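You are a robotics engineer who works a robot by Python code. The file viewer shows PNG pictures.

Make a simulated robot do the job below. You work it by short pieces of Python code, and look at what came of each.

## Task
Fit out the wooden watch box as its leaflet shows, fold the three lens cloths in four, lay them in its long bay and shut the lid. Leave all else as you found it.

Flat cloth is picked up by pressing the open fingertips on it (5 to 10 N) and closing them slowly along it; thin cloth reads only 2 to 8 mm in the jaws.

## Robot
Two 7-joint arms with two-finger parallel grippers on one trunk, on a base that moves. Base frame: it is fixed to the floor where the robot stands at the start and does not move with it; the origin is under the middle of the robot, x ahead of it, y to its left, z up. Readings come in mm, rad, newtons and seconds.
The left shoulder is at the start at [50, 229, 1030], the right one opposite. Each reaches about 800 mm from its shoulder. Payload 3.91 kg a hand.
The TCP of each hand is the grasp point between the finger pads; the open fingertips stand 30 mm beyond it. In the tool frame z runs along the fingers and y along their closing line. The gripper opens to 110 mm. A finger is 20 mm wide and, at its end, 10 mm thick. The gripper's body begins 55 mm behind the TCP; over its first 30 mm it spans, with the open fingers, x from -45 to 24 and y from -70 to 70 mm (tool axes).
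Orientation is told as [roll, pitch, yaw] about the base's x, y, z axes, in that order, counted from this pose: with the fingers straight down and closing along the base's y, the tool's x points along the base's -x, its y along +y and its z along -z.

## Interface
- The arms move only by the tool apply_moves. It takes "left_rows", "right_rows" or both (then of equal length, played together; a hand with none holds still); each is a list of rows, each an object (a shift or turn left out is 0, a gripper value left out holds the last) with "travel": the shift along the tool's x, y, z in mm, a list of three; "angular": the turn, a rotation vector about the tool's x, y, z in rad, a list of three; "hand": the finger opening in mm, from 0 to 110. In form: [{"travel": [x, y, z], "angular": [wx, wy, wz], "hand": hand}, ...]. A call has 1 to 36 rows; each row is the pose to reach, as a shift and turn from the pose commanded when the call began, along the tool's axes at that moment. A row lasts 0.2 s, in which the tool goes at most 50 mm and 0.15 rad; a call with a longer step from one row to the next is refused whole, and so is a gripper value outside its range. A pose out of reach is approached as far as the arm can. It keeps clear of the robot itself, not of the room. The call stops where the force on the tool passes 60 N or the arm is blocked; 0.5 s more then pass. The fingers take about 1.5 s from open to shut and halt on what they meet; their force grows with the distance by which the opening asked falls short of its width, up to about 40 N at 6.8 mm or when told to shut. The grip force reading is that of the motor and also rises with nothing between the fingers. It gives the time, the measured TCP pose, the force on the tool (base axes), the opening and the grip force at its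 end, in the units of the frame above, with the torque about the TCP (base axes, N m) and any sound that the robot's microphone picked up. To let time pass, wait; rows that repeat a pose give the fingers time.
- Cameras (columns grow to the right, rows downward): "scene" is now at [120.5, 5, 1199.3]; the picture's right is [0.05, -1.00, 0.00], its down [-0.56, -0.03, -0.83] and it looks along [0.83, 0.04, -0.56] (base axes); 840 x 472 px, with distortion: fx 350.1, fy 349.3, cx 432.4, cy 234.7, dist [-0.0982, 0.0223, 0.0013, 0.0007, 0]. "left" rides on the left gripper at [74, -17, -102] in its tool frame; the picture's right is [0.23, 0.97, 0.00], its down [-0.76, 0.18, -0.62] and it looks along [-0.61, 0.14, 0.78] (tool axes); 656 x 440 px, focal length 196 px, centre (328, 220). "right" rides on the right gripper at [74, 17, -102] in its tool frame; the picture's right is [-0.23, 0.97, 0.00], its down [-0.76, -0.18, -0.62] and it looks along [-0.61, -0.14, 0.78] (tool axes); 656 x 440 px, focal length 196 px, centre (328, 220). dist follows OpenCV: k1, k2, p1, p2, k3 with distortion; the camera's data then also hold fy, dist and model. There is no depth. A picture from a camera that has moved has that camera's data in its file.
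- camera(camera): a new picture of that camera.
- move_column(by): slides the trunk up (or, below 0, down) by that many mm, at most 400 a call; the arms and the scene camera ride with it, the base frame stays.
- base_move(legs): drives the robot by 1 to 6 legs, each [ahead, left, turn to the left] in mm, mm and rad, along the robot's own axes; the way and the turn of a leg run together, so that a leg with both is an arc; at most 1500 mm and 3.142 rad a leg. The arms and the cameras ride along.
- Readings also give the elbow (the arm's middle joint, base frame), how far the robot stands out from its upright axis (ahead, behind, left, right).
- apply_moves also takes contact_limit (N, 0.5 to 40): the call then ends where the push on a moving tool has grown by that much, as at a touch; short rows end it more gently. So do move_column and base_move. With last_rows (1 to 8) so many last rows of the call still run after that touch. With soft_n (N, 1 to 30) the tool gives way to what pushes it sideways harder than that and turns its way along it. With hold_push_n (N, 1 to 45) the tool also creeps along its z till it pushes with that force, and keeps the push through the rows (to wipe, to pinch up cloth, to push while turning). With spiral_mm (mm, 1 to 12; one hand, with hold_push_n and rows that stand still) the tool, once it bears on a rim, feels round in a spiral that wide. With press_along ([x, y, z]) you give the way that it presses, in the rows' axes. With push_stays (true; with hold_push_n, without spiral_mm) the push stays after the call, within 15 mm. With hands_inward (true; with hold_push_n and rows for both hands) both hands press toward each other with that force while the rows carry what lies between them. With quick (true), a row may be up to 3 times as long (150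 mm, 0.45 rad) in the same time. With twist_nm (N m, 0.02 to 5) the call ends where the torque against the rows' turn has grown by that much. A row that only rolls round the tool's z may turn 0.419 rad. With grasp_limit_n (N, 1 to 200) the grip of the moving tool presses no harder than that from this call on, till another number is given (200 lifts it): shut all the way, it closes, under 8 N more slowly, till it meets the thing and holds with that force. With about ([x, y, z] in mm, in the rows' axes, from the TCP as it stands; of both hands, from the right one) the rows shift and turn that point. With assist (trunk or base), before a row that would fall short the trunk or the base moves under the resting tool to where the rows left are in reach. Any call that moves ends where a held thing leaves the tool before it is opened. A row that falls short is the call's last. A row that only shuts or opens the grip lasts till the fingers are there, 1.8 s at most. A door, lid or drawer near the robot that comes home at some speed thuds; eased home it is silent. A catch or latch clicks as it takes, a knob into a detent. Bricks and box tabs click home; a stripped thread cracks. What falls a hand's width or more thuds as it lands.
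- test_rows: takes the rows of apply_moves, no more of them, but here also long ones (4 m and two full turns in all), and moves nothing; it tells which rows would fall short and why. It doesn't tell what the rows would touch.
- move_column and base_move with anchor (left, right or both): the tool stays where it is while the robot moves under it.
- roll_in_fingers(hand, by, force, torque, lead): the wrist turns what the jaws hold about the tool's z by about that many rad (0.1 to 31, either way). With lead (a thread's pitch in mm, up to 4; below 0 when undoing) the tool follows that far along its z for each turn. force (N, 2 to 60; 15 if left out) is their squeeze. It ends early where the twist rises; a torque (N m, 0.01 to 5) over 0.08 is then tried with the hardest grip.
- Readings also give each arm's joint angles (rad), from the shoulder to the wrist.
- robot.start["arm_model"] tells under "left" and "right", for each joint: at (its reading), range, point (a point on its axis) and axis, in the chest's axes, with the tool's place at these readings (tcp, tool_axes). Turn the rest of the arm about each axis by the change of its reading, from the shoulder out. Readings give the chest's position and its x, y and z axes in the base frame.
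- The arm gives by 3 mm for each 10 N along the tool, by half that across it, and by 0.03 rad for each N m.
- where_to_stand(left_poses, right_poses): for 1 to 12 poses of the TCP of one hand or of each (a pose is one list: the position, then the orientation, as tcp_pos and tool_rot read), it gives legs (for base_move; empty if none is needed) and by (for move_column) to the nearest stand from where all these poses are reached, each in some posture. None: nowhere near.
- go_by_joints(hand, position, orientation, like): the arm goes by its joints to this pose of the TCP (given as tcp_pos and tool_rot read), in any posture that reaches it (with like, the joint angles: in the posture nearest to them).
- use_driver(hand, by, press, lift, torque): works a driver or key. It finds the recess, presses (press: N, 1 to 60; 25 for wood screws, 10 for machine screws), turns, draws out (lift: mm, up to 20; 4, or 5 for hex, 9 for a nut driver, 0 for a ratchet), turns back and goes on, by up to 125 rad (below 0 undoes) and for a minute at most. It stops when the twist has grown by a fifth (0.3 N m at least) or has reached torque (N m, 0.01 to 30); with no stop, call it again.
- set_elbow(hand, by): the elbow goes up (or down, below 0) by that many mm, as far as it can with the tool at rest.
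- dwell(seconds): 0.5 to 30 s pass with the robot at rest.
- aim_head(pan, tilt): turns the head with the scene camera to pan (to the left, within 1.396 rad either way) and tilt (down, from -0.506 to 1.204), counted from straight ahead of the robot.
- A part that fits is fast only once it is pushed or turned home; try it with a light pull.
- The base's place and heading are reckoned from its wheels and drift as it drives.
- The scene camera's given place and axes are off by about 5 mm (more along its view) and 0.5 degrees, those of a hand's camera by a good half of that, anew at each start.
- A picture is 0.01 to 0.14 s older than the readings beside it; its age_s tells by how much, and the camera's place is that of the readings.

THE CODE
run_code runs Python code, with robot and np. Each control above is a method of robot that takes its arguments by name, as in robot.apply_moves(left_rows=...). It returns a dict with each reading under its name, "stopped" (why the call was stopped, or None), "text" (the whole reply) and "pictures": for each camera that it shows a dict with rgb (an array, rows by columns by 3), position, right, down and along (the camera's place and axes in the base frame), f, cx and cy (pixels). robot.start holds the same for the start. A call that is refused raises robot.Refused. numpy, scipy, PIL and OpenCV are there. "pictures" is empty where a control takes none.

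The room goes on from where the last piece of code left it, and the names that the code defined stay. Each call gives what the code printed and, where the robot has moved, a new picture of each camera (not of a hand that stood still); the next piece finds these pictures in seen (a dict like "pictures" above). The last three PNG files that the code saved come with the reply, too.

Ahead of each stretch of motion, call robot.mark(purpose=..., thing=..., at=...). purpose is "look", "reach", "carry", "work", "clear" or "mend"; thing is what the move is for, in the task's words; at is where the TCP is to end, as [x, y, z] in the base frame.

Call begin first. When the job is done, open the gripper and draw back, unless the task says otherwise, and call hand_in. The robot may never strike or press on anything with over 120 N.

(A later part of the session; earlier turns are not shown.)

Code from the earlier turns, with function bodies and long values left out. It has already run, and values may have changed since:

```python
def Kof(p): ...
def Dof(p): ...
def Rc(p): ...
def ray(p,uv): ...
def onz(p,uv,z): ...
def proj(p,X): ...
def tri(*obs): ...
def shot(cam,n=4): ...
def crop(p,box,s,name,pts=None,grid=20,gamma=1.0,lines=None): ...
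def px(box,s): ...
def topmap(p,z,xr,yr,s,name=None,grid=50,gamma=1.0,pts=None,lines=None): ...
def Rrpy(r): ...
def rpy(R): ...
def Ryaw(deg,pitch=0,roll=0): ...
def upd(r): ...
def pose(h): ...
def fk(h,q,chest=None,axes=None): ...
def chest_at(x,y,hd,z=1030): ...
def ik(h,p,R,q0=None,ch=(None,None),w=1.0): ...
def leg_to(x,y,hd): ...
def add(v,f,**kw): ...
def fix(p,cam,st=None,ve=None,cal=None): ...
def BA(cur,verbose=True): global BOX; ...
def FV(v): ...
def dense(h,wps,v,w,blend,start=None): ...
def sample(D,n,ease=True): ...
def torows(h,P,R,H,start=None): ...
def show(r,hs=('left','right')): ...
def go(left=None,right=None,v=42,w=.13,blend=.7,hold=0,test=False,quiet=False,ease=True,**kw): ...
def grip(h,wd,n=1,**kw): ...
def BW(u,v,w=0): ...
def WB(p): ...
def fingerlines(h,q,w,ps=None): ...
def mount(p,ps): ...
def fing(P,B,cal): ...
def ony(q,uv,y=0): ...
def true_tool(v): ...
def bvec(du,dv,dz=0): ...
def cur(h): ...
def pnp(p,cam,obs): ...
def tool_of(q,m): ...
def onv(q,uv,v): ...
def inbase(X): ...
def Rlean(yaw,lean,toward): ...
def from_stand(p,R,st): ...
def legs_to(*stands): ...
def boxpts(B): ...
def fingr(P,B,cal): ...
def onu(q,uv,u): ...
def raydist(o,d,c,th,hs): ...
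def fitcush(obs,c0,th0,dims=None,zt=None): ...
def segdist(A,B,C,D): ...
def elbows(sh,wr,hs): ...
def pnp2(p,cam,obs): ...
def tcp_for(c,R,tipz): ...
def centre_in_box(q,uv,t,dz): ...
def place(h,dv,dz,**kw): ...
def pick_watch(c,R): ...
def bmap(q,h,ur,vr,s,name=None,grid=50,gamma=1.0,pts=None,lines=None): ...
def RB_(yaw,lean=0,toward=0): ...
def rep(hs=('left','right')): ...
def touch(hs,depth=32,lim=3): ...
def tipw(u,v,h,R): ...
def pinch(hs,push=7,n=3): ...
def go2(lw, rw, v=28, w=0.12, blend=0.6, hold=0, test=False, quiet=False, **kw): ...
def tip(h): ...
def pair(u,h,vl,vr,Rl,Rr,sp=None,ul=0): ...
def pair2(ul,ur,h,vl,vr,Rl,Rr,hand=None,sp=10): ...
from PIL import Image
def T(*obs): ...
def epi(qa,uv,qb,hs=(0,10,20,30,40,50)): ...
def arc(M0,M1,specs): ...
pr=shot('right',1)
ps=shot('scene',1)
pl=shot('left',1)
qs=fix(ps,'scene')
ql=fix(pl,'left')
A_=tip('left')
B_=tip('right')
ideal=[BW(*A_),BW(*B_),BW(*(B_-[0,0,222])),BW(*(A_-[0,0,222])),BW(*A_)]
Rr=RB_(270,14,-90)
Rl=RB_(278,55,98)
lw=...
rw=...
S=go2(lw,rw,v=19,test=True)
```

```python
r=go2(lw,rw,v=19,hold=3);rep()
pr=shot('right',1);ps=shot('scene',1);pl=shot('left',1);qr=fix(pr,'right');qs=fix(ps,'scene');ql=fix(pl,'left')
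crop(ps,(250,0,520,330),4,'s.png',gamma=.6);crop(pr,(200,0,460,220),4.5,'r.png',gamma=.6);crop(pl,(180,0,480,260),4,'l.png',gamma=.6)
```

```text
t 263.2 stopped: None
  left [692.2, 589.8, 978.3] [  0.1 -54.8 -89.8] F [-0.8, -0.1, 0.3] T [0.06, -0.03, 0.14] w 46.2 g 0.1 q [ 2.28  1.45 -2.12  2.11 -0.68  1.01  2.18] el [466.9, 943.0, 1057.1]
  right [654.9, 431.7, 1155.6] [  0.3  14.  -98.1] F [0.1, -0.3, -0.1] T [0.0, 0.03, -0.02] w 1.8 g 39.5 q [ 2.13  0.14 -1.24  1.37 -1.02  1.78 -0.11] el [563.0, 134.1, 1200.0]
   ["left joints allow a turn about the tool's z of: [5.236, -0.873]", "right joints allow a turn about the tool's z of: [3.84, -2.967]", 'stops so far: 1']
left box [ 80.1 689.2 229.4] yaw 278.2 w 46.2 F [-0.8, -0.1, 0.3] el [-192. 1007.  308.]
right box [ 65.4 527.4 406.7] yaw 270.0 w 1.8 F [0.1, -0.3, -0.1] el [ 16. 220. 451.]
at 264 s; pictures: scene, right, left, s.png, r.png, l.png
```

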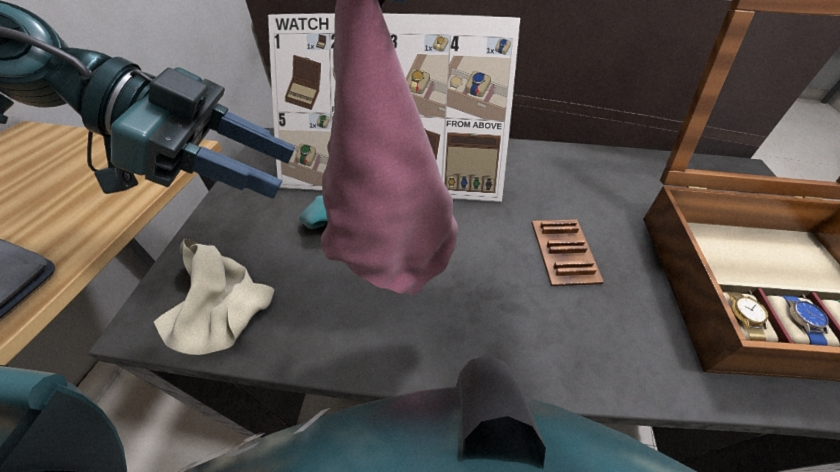

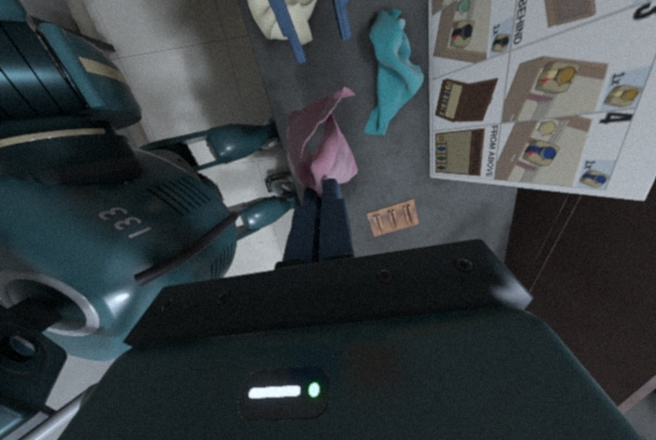

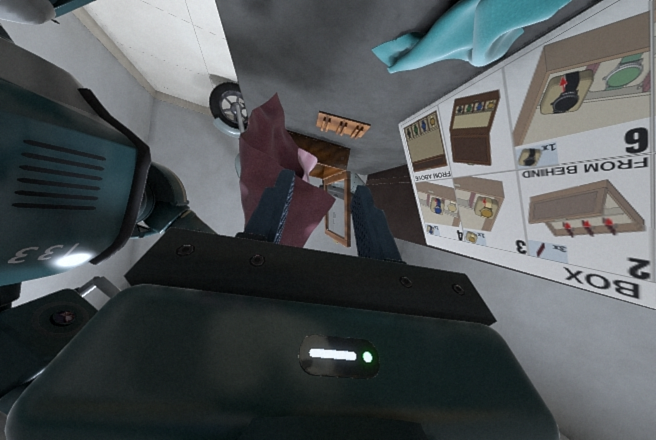

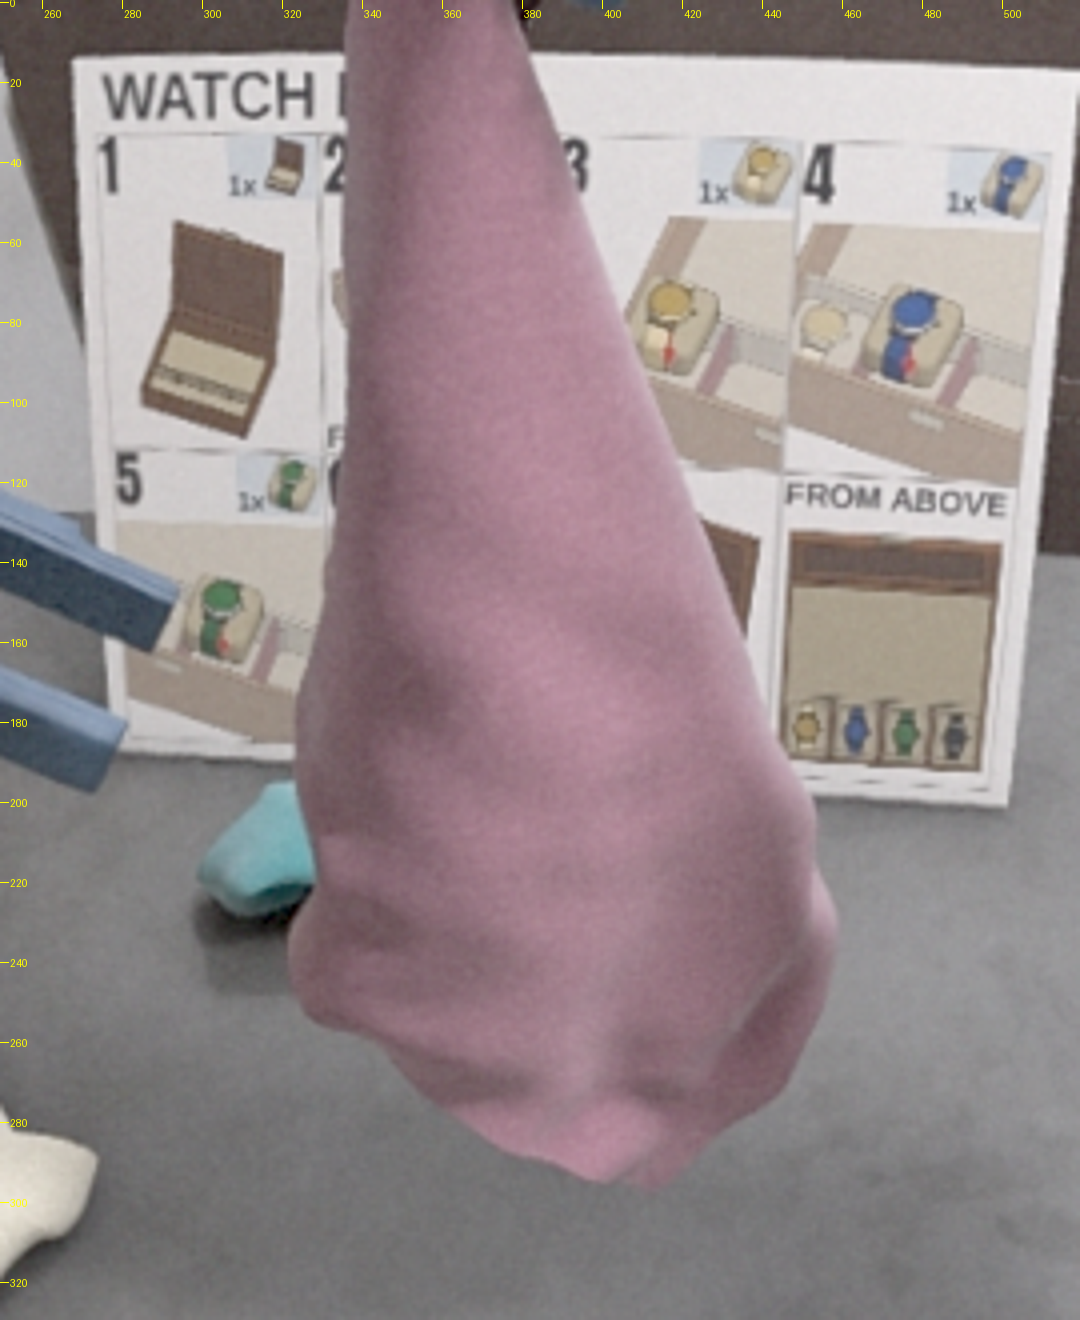

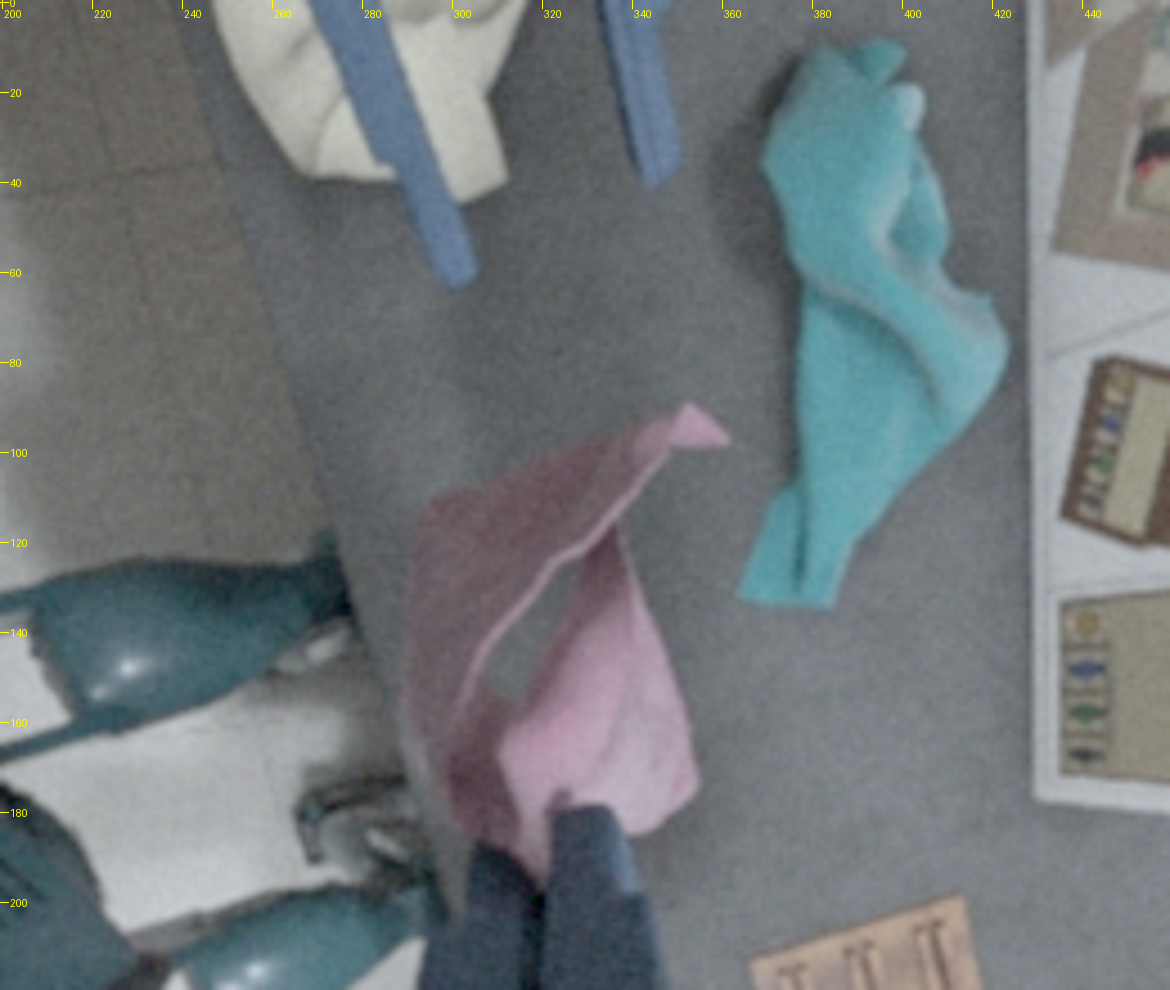

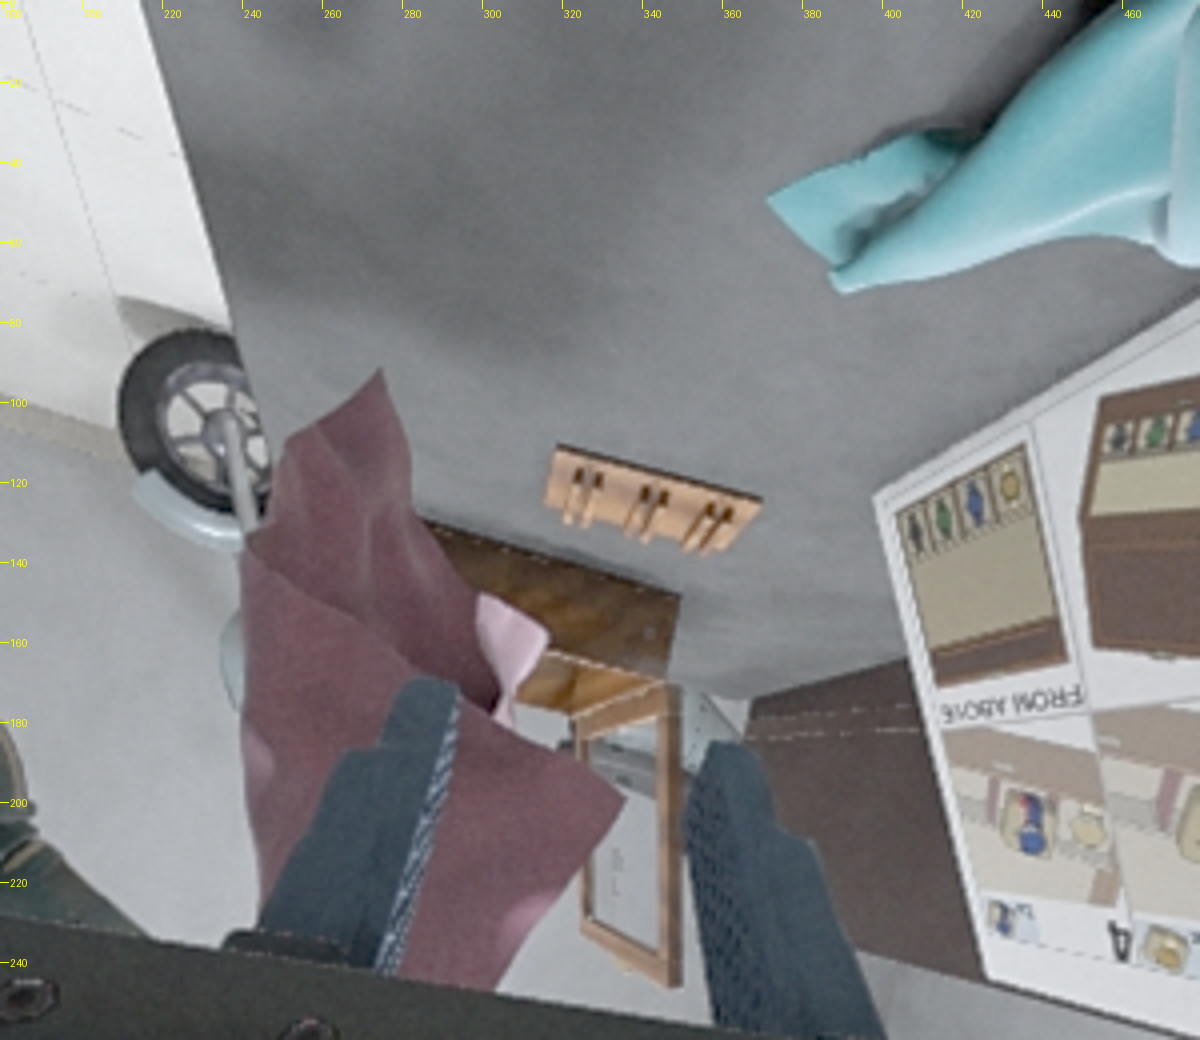

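```python
pr=shot('right',1);ps=shot('scene',1);pl=shot('left',1);qr=fix(pr,'right');qs=fix(ps,'scene');ql=fix(pl,'left')
crop(pr,(275,75,385,200),7,'r.png',gamma=.6,grid=10);crop(pl,(225,80,365,255),6,'l.png',gamma=.6,grid=10)
print('grip',tip('right'))
print('A',T((ql,(335.5,199.5)),(qr,(361,97))));print('fold',T((ql,(240,135)),(qr,(293,113))));print('e',T((ql,(318,188)),(qr,(352,89))));print('e2',T((ql,(306,232)),(qr,(348,99))))
```

```text
grip [ 65.516 534.686 377.565]
A (array([117.8, 603.6, 214.9]), array([2.7, 2.7]))
fold (array([ 15.6, 612.5, 174.7]), array([4.2, 4.2]))
e (array([101.1, 614.7, 208.3]), array([10.2, 10.2]))
e2 (array([ 95.1, 600.4, 256.3]), array([5.7, 5.7]))
at 265 s; pictures: r.png, l.png
```

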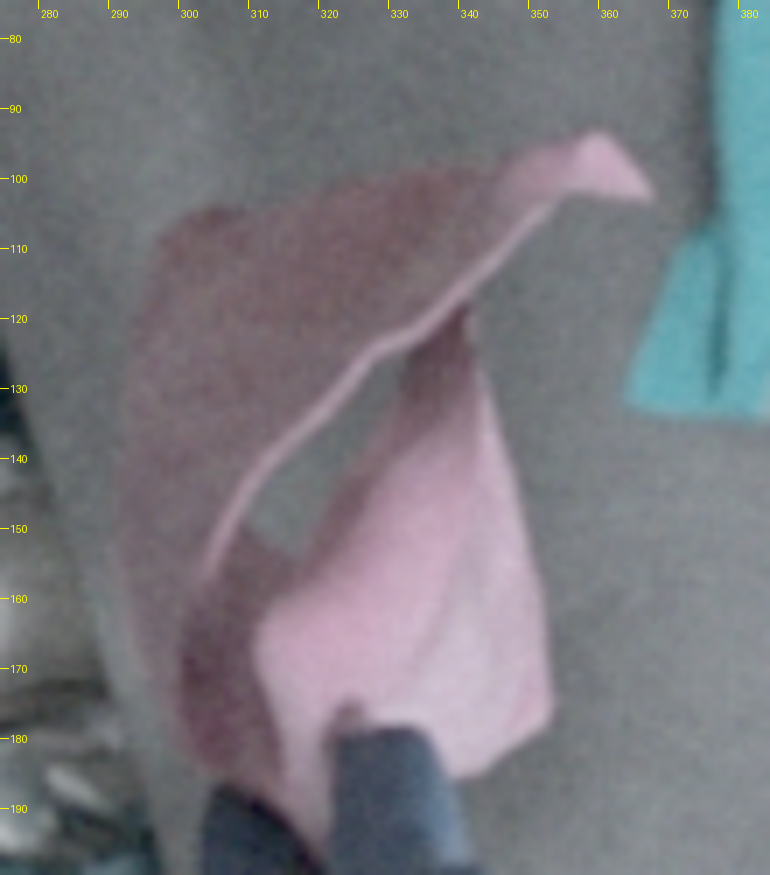

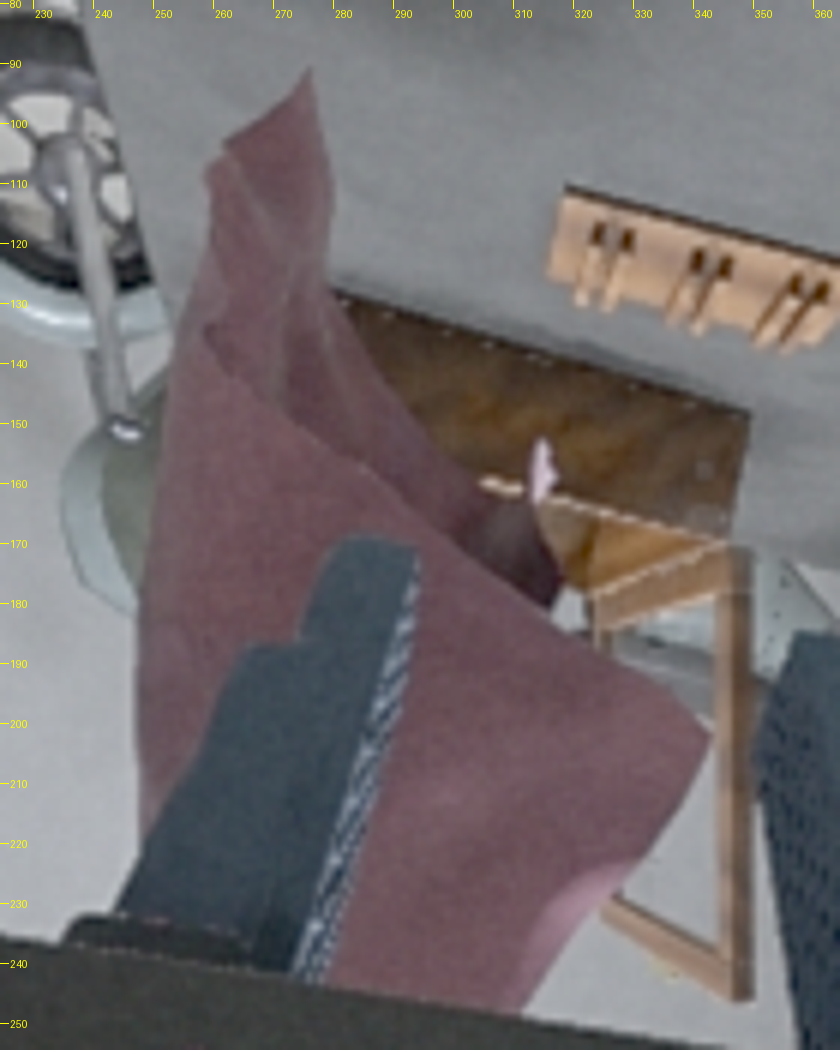

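```python
Rr=RB_(342,12,300);Rl=RB_(252,65,72)
Aw=BW(76,612,190)
L=[(Aw-Rl[:,2]*(30+52),Rl,50,4)]
Rw=[(tipw(120,540,353,Rr),Rr,0,6)]
S=go(left=L,right=Rw,w=.085,test=True)
for h in('left','right'):
  q=None
  for i in list(range(0,len(S[h][0]),4))+[-1]:
    q,e=ik(h,S[h][0][i],S[h][1][i],q);print(h,i,WB(S[h][0][i]+30*S[h][1][i][:,2]).round(),q.round(2),round(e,1),WB(fk(h,q)[0][3]).round())
```

```text
16 rows; every row is in reach
left 0 [ 84. 665. 212.] [ 2.27  1.43 -2.12  2.09 -0.65  1.02  2.14] 0.0 [-189. 1007.  310.]
left 4 [ 86. 662. 212.] [ 2.2   1.37 -2.11  2.   -0.51  1.09  1.95] 0.0 [-171. 1002.  318.]
left 8 [ 88. 660. 212.] [ 2.13  1.3  -2.09  1.91 -0.4   1.17  1.78] 0.0 [-150.  995.  325.]
left 12 [ 90. 658. 212.] [ 2.06  1.22 -2.07  1.81 -0.31  1.27  1.64] 0.0 [-128.  987.  329.]
left -1 [ 91. 657. 212.] [ 2.02  1.18 -2.06  1.76 -0.27  1.33  1.58] 0.0 [-115.  981.  331.]
right 0 [ 68. 535. 377.] [ 2.12  0.13 -1.24  1.36 -1.03  1.79 -0.16] 0.0 [ 18. 222. 448.]
right 4 [ 82. 537. 370.] [ 2.07  0.1  -1.21  1.29 -1.07  1.83 -0.53] 0.0 [ 27. 232. 435.]
right 8 [ 97. 538. 364.] [ 2.03  0.06 -1.19  1.21 -1.11  1.88 -0.92] 0.0 [ 33. 244. 424.]
right 12 [112. 539. 357.] [ 2.    0.02 -1.17  1.12 -1.15  1.93 -1.31] 0.0 [ 37. 257. 416.]
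right -1 [120. 540. 353.] [ 1.99 -0.01 -1.17  1.07 -1.18  1.96 -1.52] 0.0 [ 38. 265. 413.]
at 265 s; pictures: scene
```

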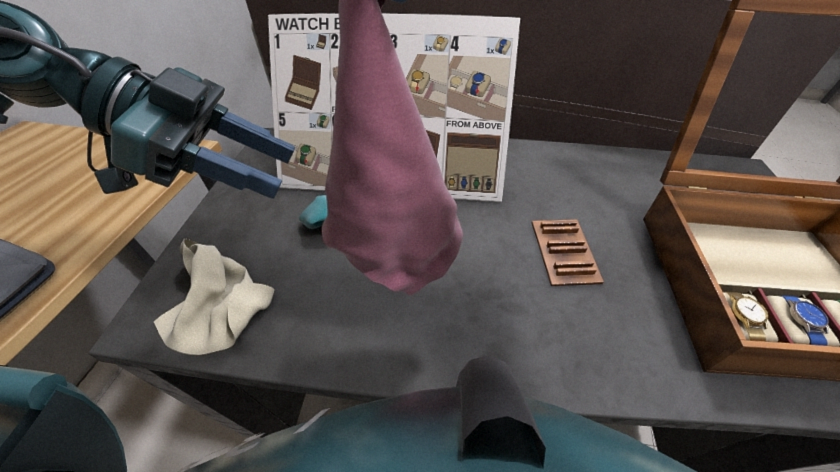

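```python
r=go(left=L,right=Rw,w=.085,hold=3);rep()
def three(bs,br,bl,ss=5,sr=5,sl=5,P=None,n=1,g=.6):
    global pr,ps,pl,qr,qs,ql
    pr=shot('right',n);ps=shot('scene',n);pl=shot('left',n);qr=fix(pr,'right');qs=fix(ps,'scene');ql=fix(pl,'left')
    for p_,q_,b,s,nm in((ps,qs,bs,ss,'s'),(pr,qr,br,sr,'r'),(pl,ql,bl,sl,'l')):
        if b: crop(p_,b,s,nm+'.png',gamma=g,grid=10 if s>=6 else 20,pts=None if P is None else proj(q_,P))
three((280,100,460,290),(230,20,420,200),(240,90,420,260),6,6,6,P=Aw)
```

```text
t 269.3 stopped: None
  left [709.8, 580.9, 974.0] [  -0.1  -65.1 -115.7] F [-0.6, -0.5, 0.3] T [0.08, 0.0, 0.11] w 49.7 g 0.0 q [ 2.05  1.17 -2.1   1.76 -0.26  1.33  1.57] el [538.9, 906.0, 1082.9]
  right [711.8, 431.0, 1131.0] [  8.3   9.  -25.3] F [-0.1, -0.4, 0.0] T [0.04, -0.02, -0.05] w 1.8 g 40.2 q [ 2.09  0.03 -1.35  1.08 -1.01  1.86 -1.57] el [576.9, 168.0, 1186.0]
   ["left joints allow a turn about the tool's z of: [4.887, -1.571]", "right joints allow a turn about the tool's z of: [5.061, -1.396]", 'stops so far: 1']
left box [ 98.8 682.9 225.1] yaw 252.4 w 49.7 F [-0.6, -0.5, 0.3] el [-116.  981.  334.]
right box [121.8 534.7 382.1] yaw 342.8 w 1.8 F [-0.1, -0.4, 0.0] el [ 25. 255. 437.]
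at 270 s; pictures: scene, right, left, s.png, r.png, l.png
```

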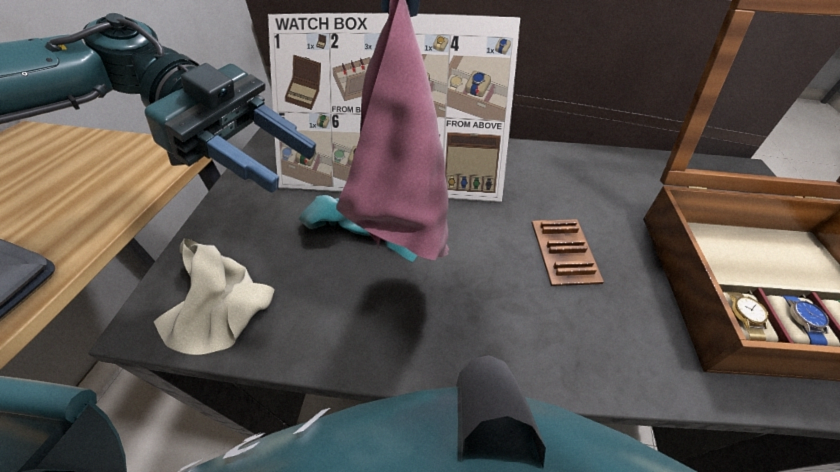

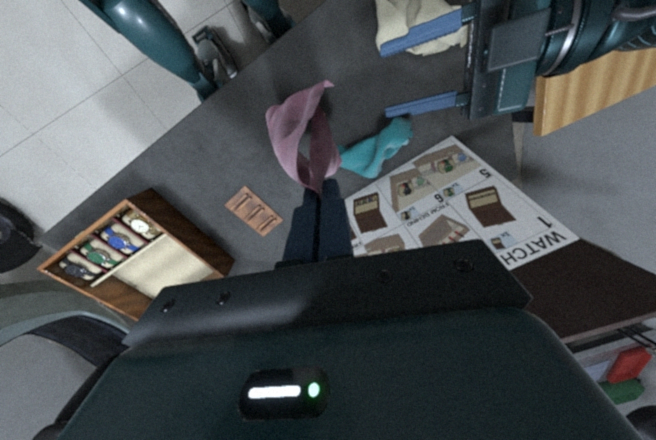

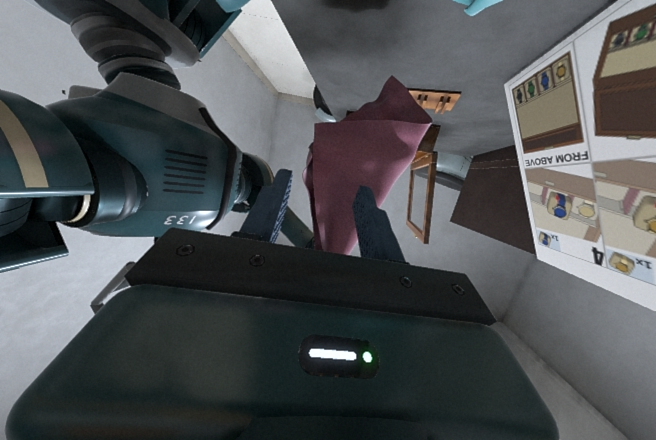

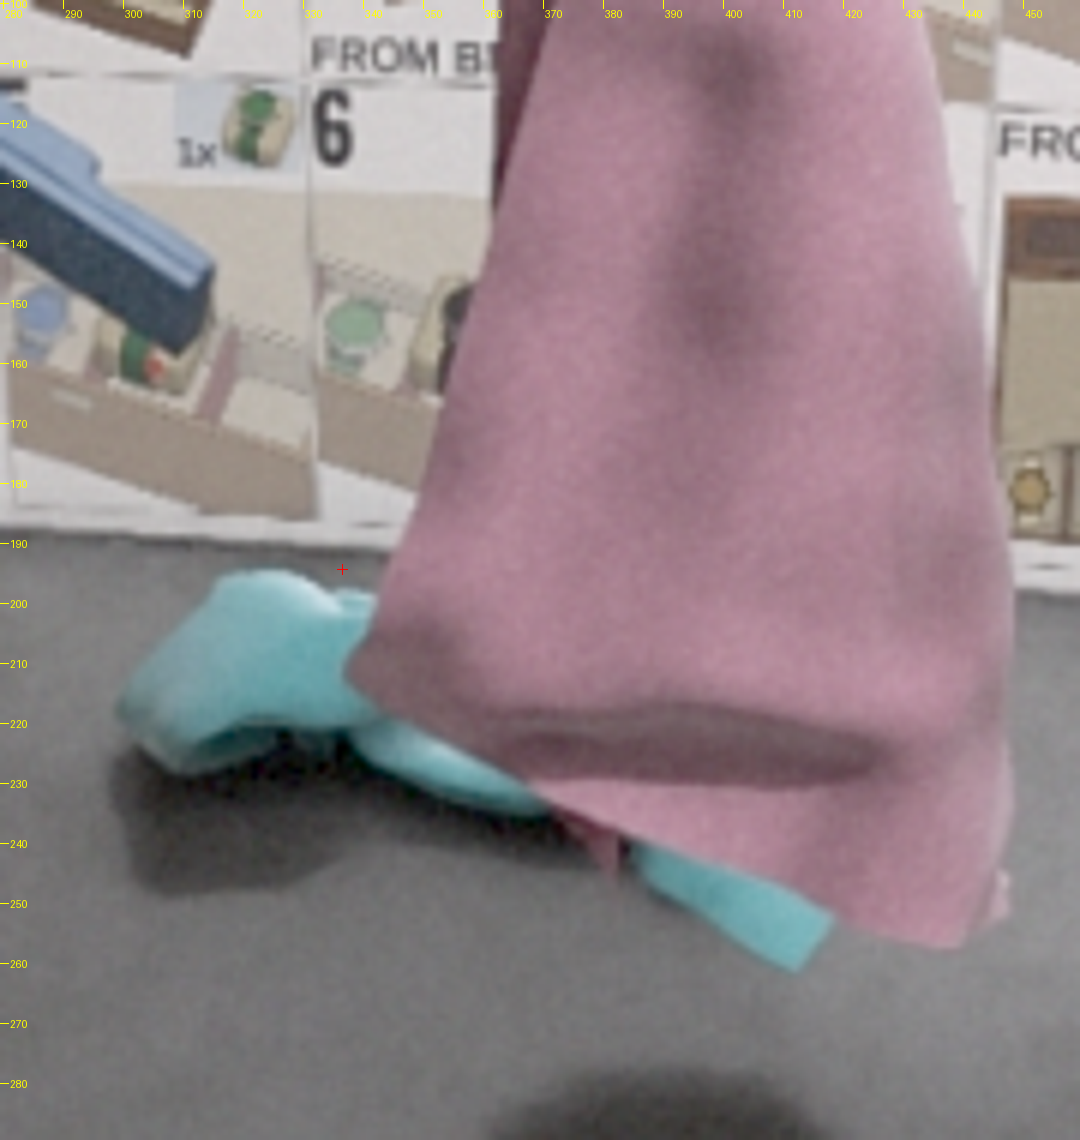

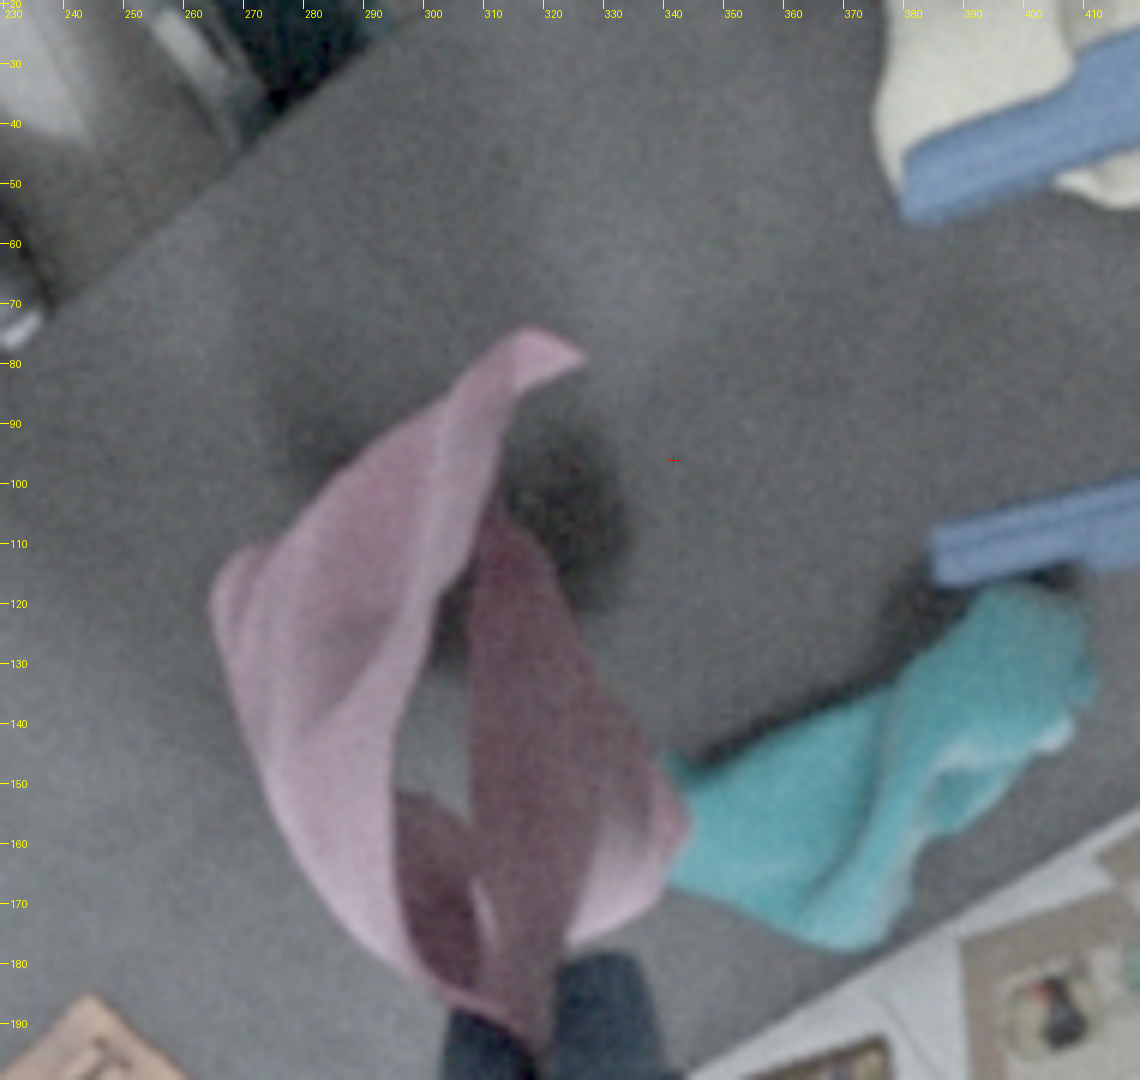

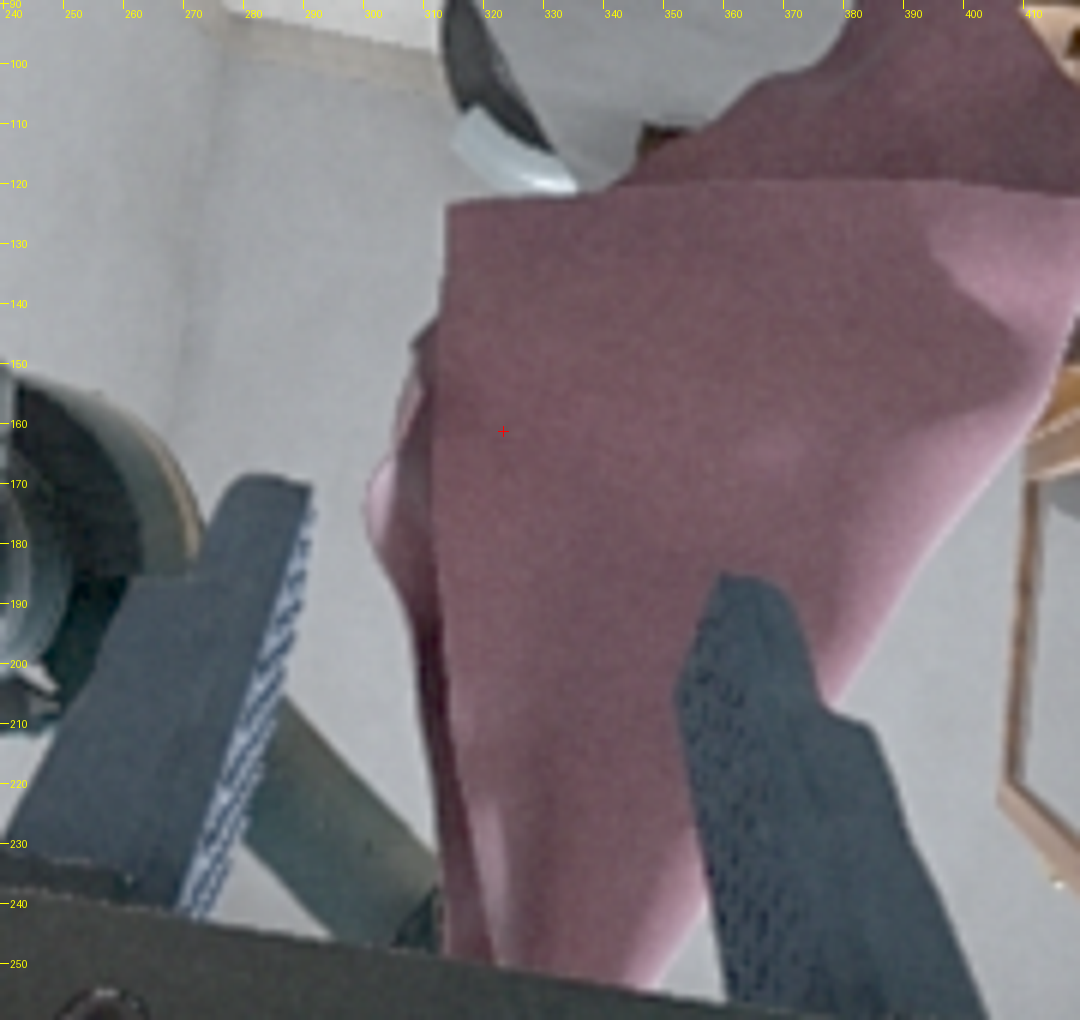

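```python
three((320,160,400,260),(290,60,350,130),(285,110,345,240),10,14,8)
p,R=pose('left')
for n,obs in[('A',[(qs,(337,211)),(qr,(327,79)),(ql,(300.5,173))]),('D',[(qs,(382,246)),(ql,(313.5,123)),(qr,(312,103))])]:
    X,e=tri(*obs);print(n,WB(X).round(1),e.round(1),'tool',(R.T@(X-p)).round(1))
```

```text
A [ 49.1 601.7 201.5] [5.9 2.4 4.7] tool [-17.5 -22.7  93.8]
D [ 52.7 571.5 145.4] [7.9 7.4 9.8] tool [ 21.6  -9.9 142.5]
at 271 s; pictures: s.png, r.png, l.png
```

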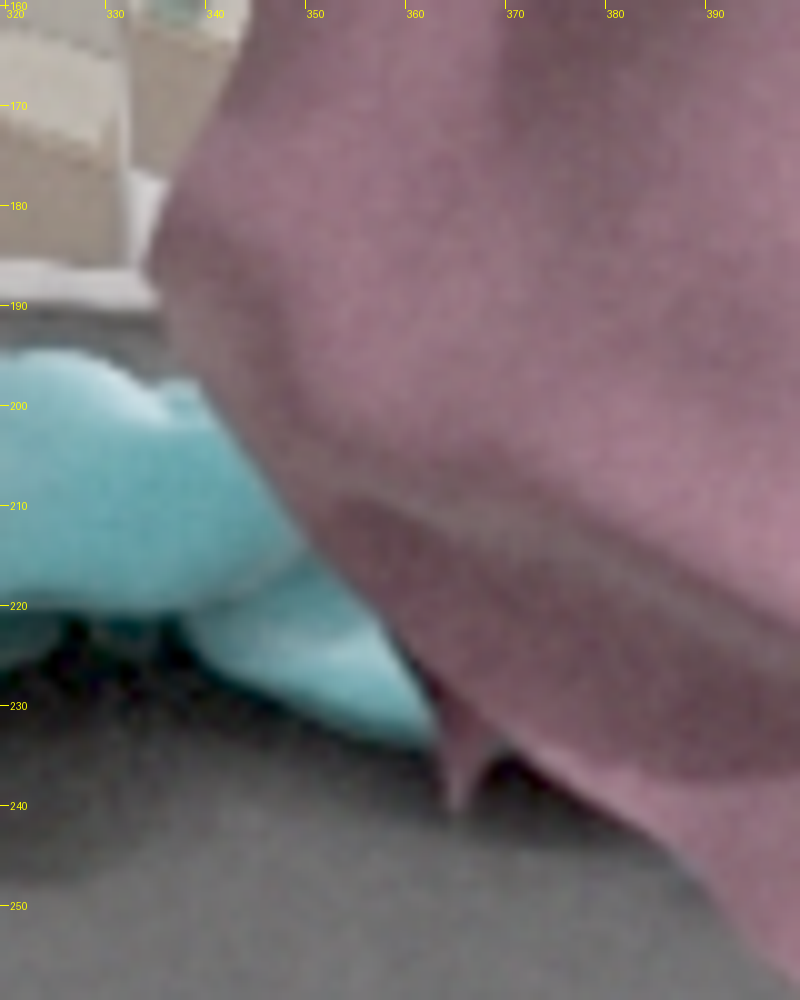

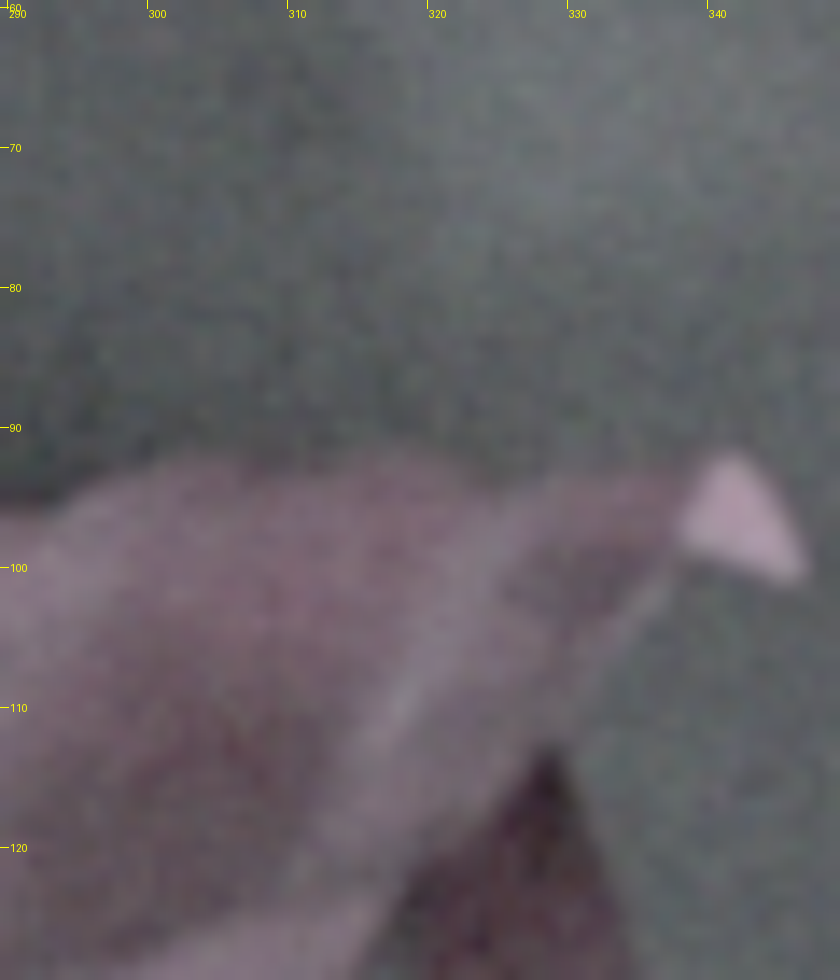

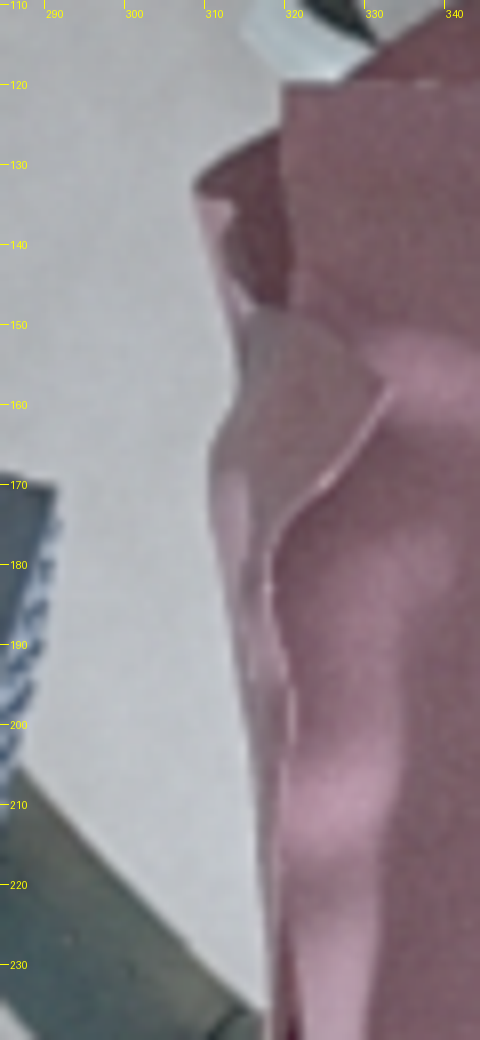

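```python
r=upd(robot.dwell(seconds=2.0))
ims=[]
for i in range(4):
    a=robot.camera(camera='right');pic=a['pictures']['right'];ims.append(pic['rgb'][60:150,280:370]);print(a['time'])
Image.fromarray((255*(np.hstack(ims)/255.)**.6).astype(np.uint8)).resize((1440,360),Image.BICUBIC).save('m.png')
three((320,160,400,260),None,(285,110,355,240),10,14,8)
```

```text
Traceback (most recent call last):
  File "code124", line 4, in <module>
    a=robot.camera(camera='right');pic=a['pictures']['right'];ims.append(pic['rgb'][60:150,280:370]);print(a['time'])
                                                                                                           ~^^^^^^^^
KeyError: 'time'
at 273 s; pictures: scene
```

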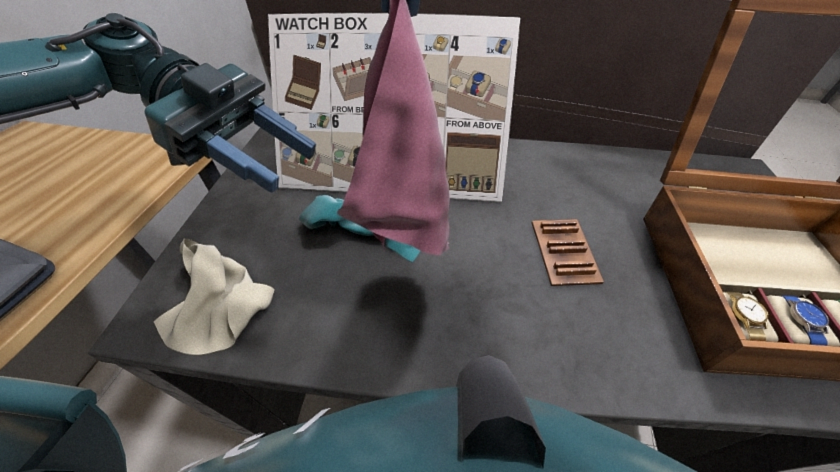

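```python
ims=[]
for i in range(8):
    pic=shot('right',1);ims.append(pic['rgb'][60:150,280:370])
M=np.vstack([np.hstack(ims[:4]),np.hstack(ims[4:])])
Image.fromarray((255*(M/255.)**.6).astype(np.uint8)).resize((1440,720),Image.BICUBIC).save('m.png')
three((320,160,400,260),None,(285,110,355,240),10,14,8)
```

```text
at 273 s; pictures: m.png, s.png, l.png
```

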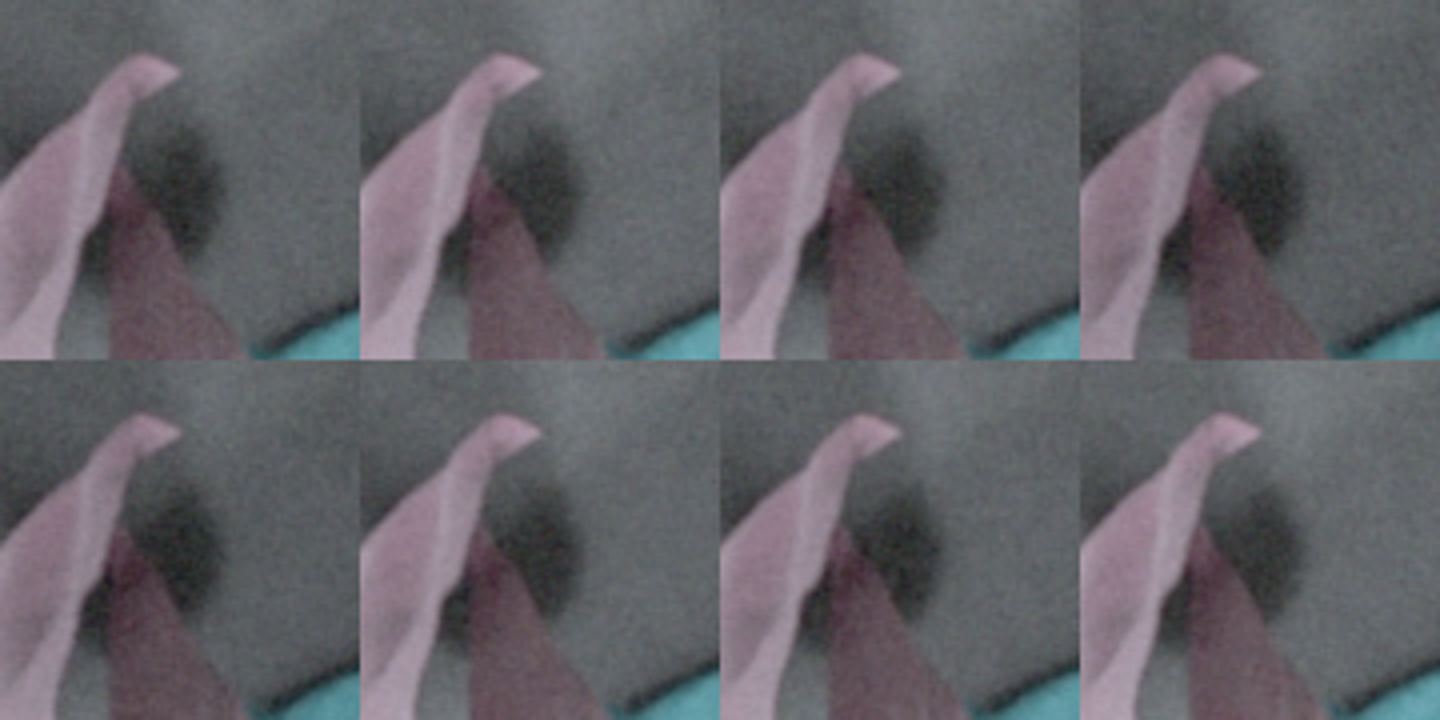

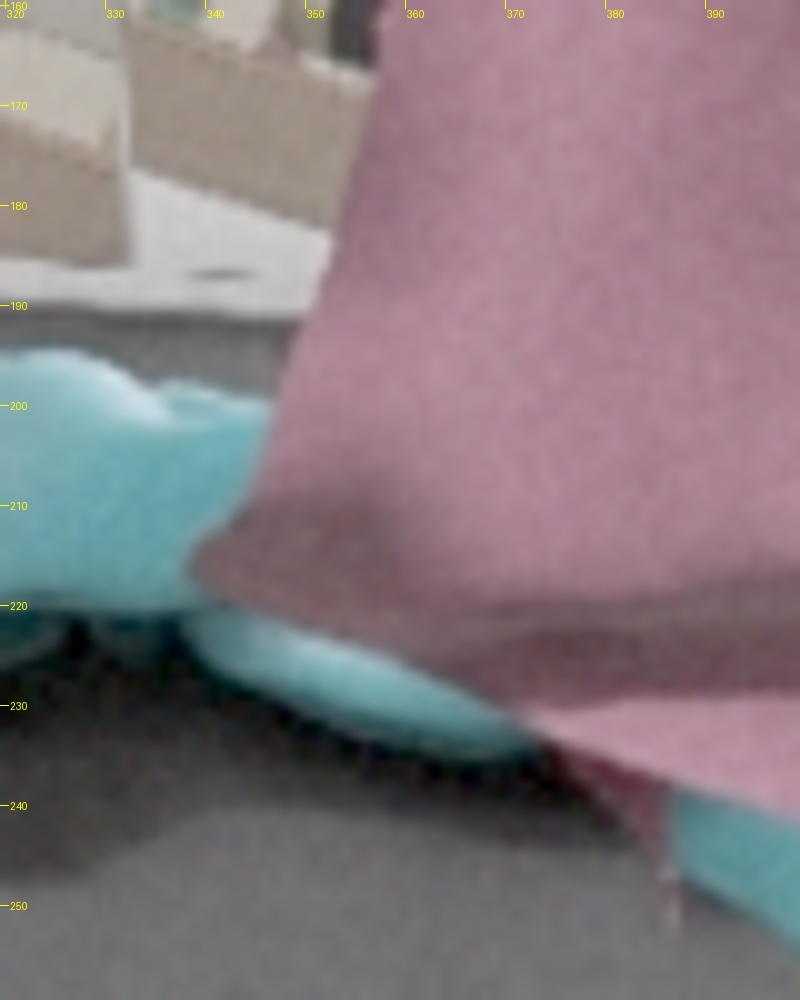

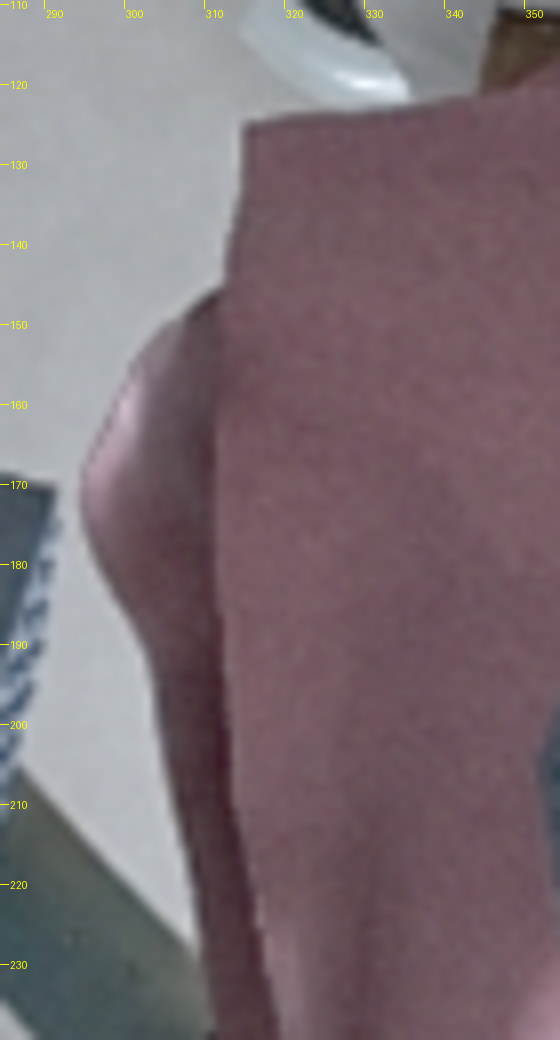

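```python
p,R=pose('left')
crop(pr,(290,60,350,130),14,'r.png',gamma=.6,grid=10)
for n,obs in[('A',[(qs,(338,216)),(qr,(325,78))]),('D',[(qs,(387,252)),(ql,(315,124.5))]),('edge up',[(qs,(344.5,208)),(qr,(312.5,85))]),('edge low',[(qs,(350,222)),(qr,(314,74))])]:
    X,e=tri(*obs);print(n,WB(X).round(1),e.round(1),'tool',(R.T@(X-p)).round(1),'left px',proj(ql,X).round(),'right px',proj(qr,X).round())
```

```text
A [ 48.  603.4 187.3] [0.5 0.5] tool [ -4.3 -24.2  98.5] left px [[300. 154.]] right px [[325.  78.]]
D [ 42.  556.5 145.6] [1. 1.] tool [ 13.8 -15.6 158.3] left px [[314. 124.]] right px [[293.  99.]]
edge up [ 45.6 588.6 202.1] [4. 4.] tool [-24.  -21.9 105.7] left px [[300. 169.]] right px [[315.  82.]]
edge low [ 38.4 590.9 189.8] [3.1 3.1] tool [-12.8 -29.6 110.9] left px [[295. 157.]] right px [[312.  76.]]
at 273 s; pictures: r.png
```

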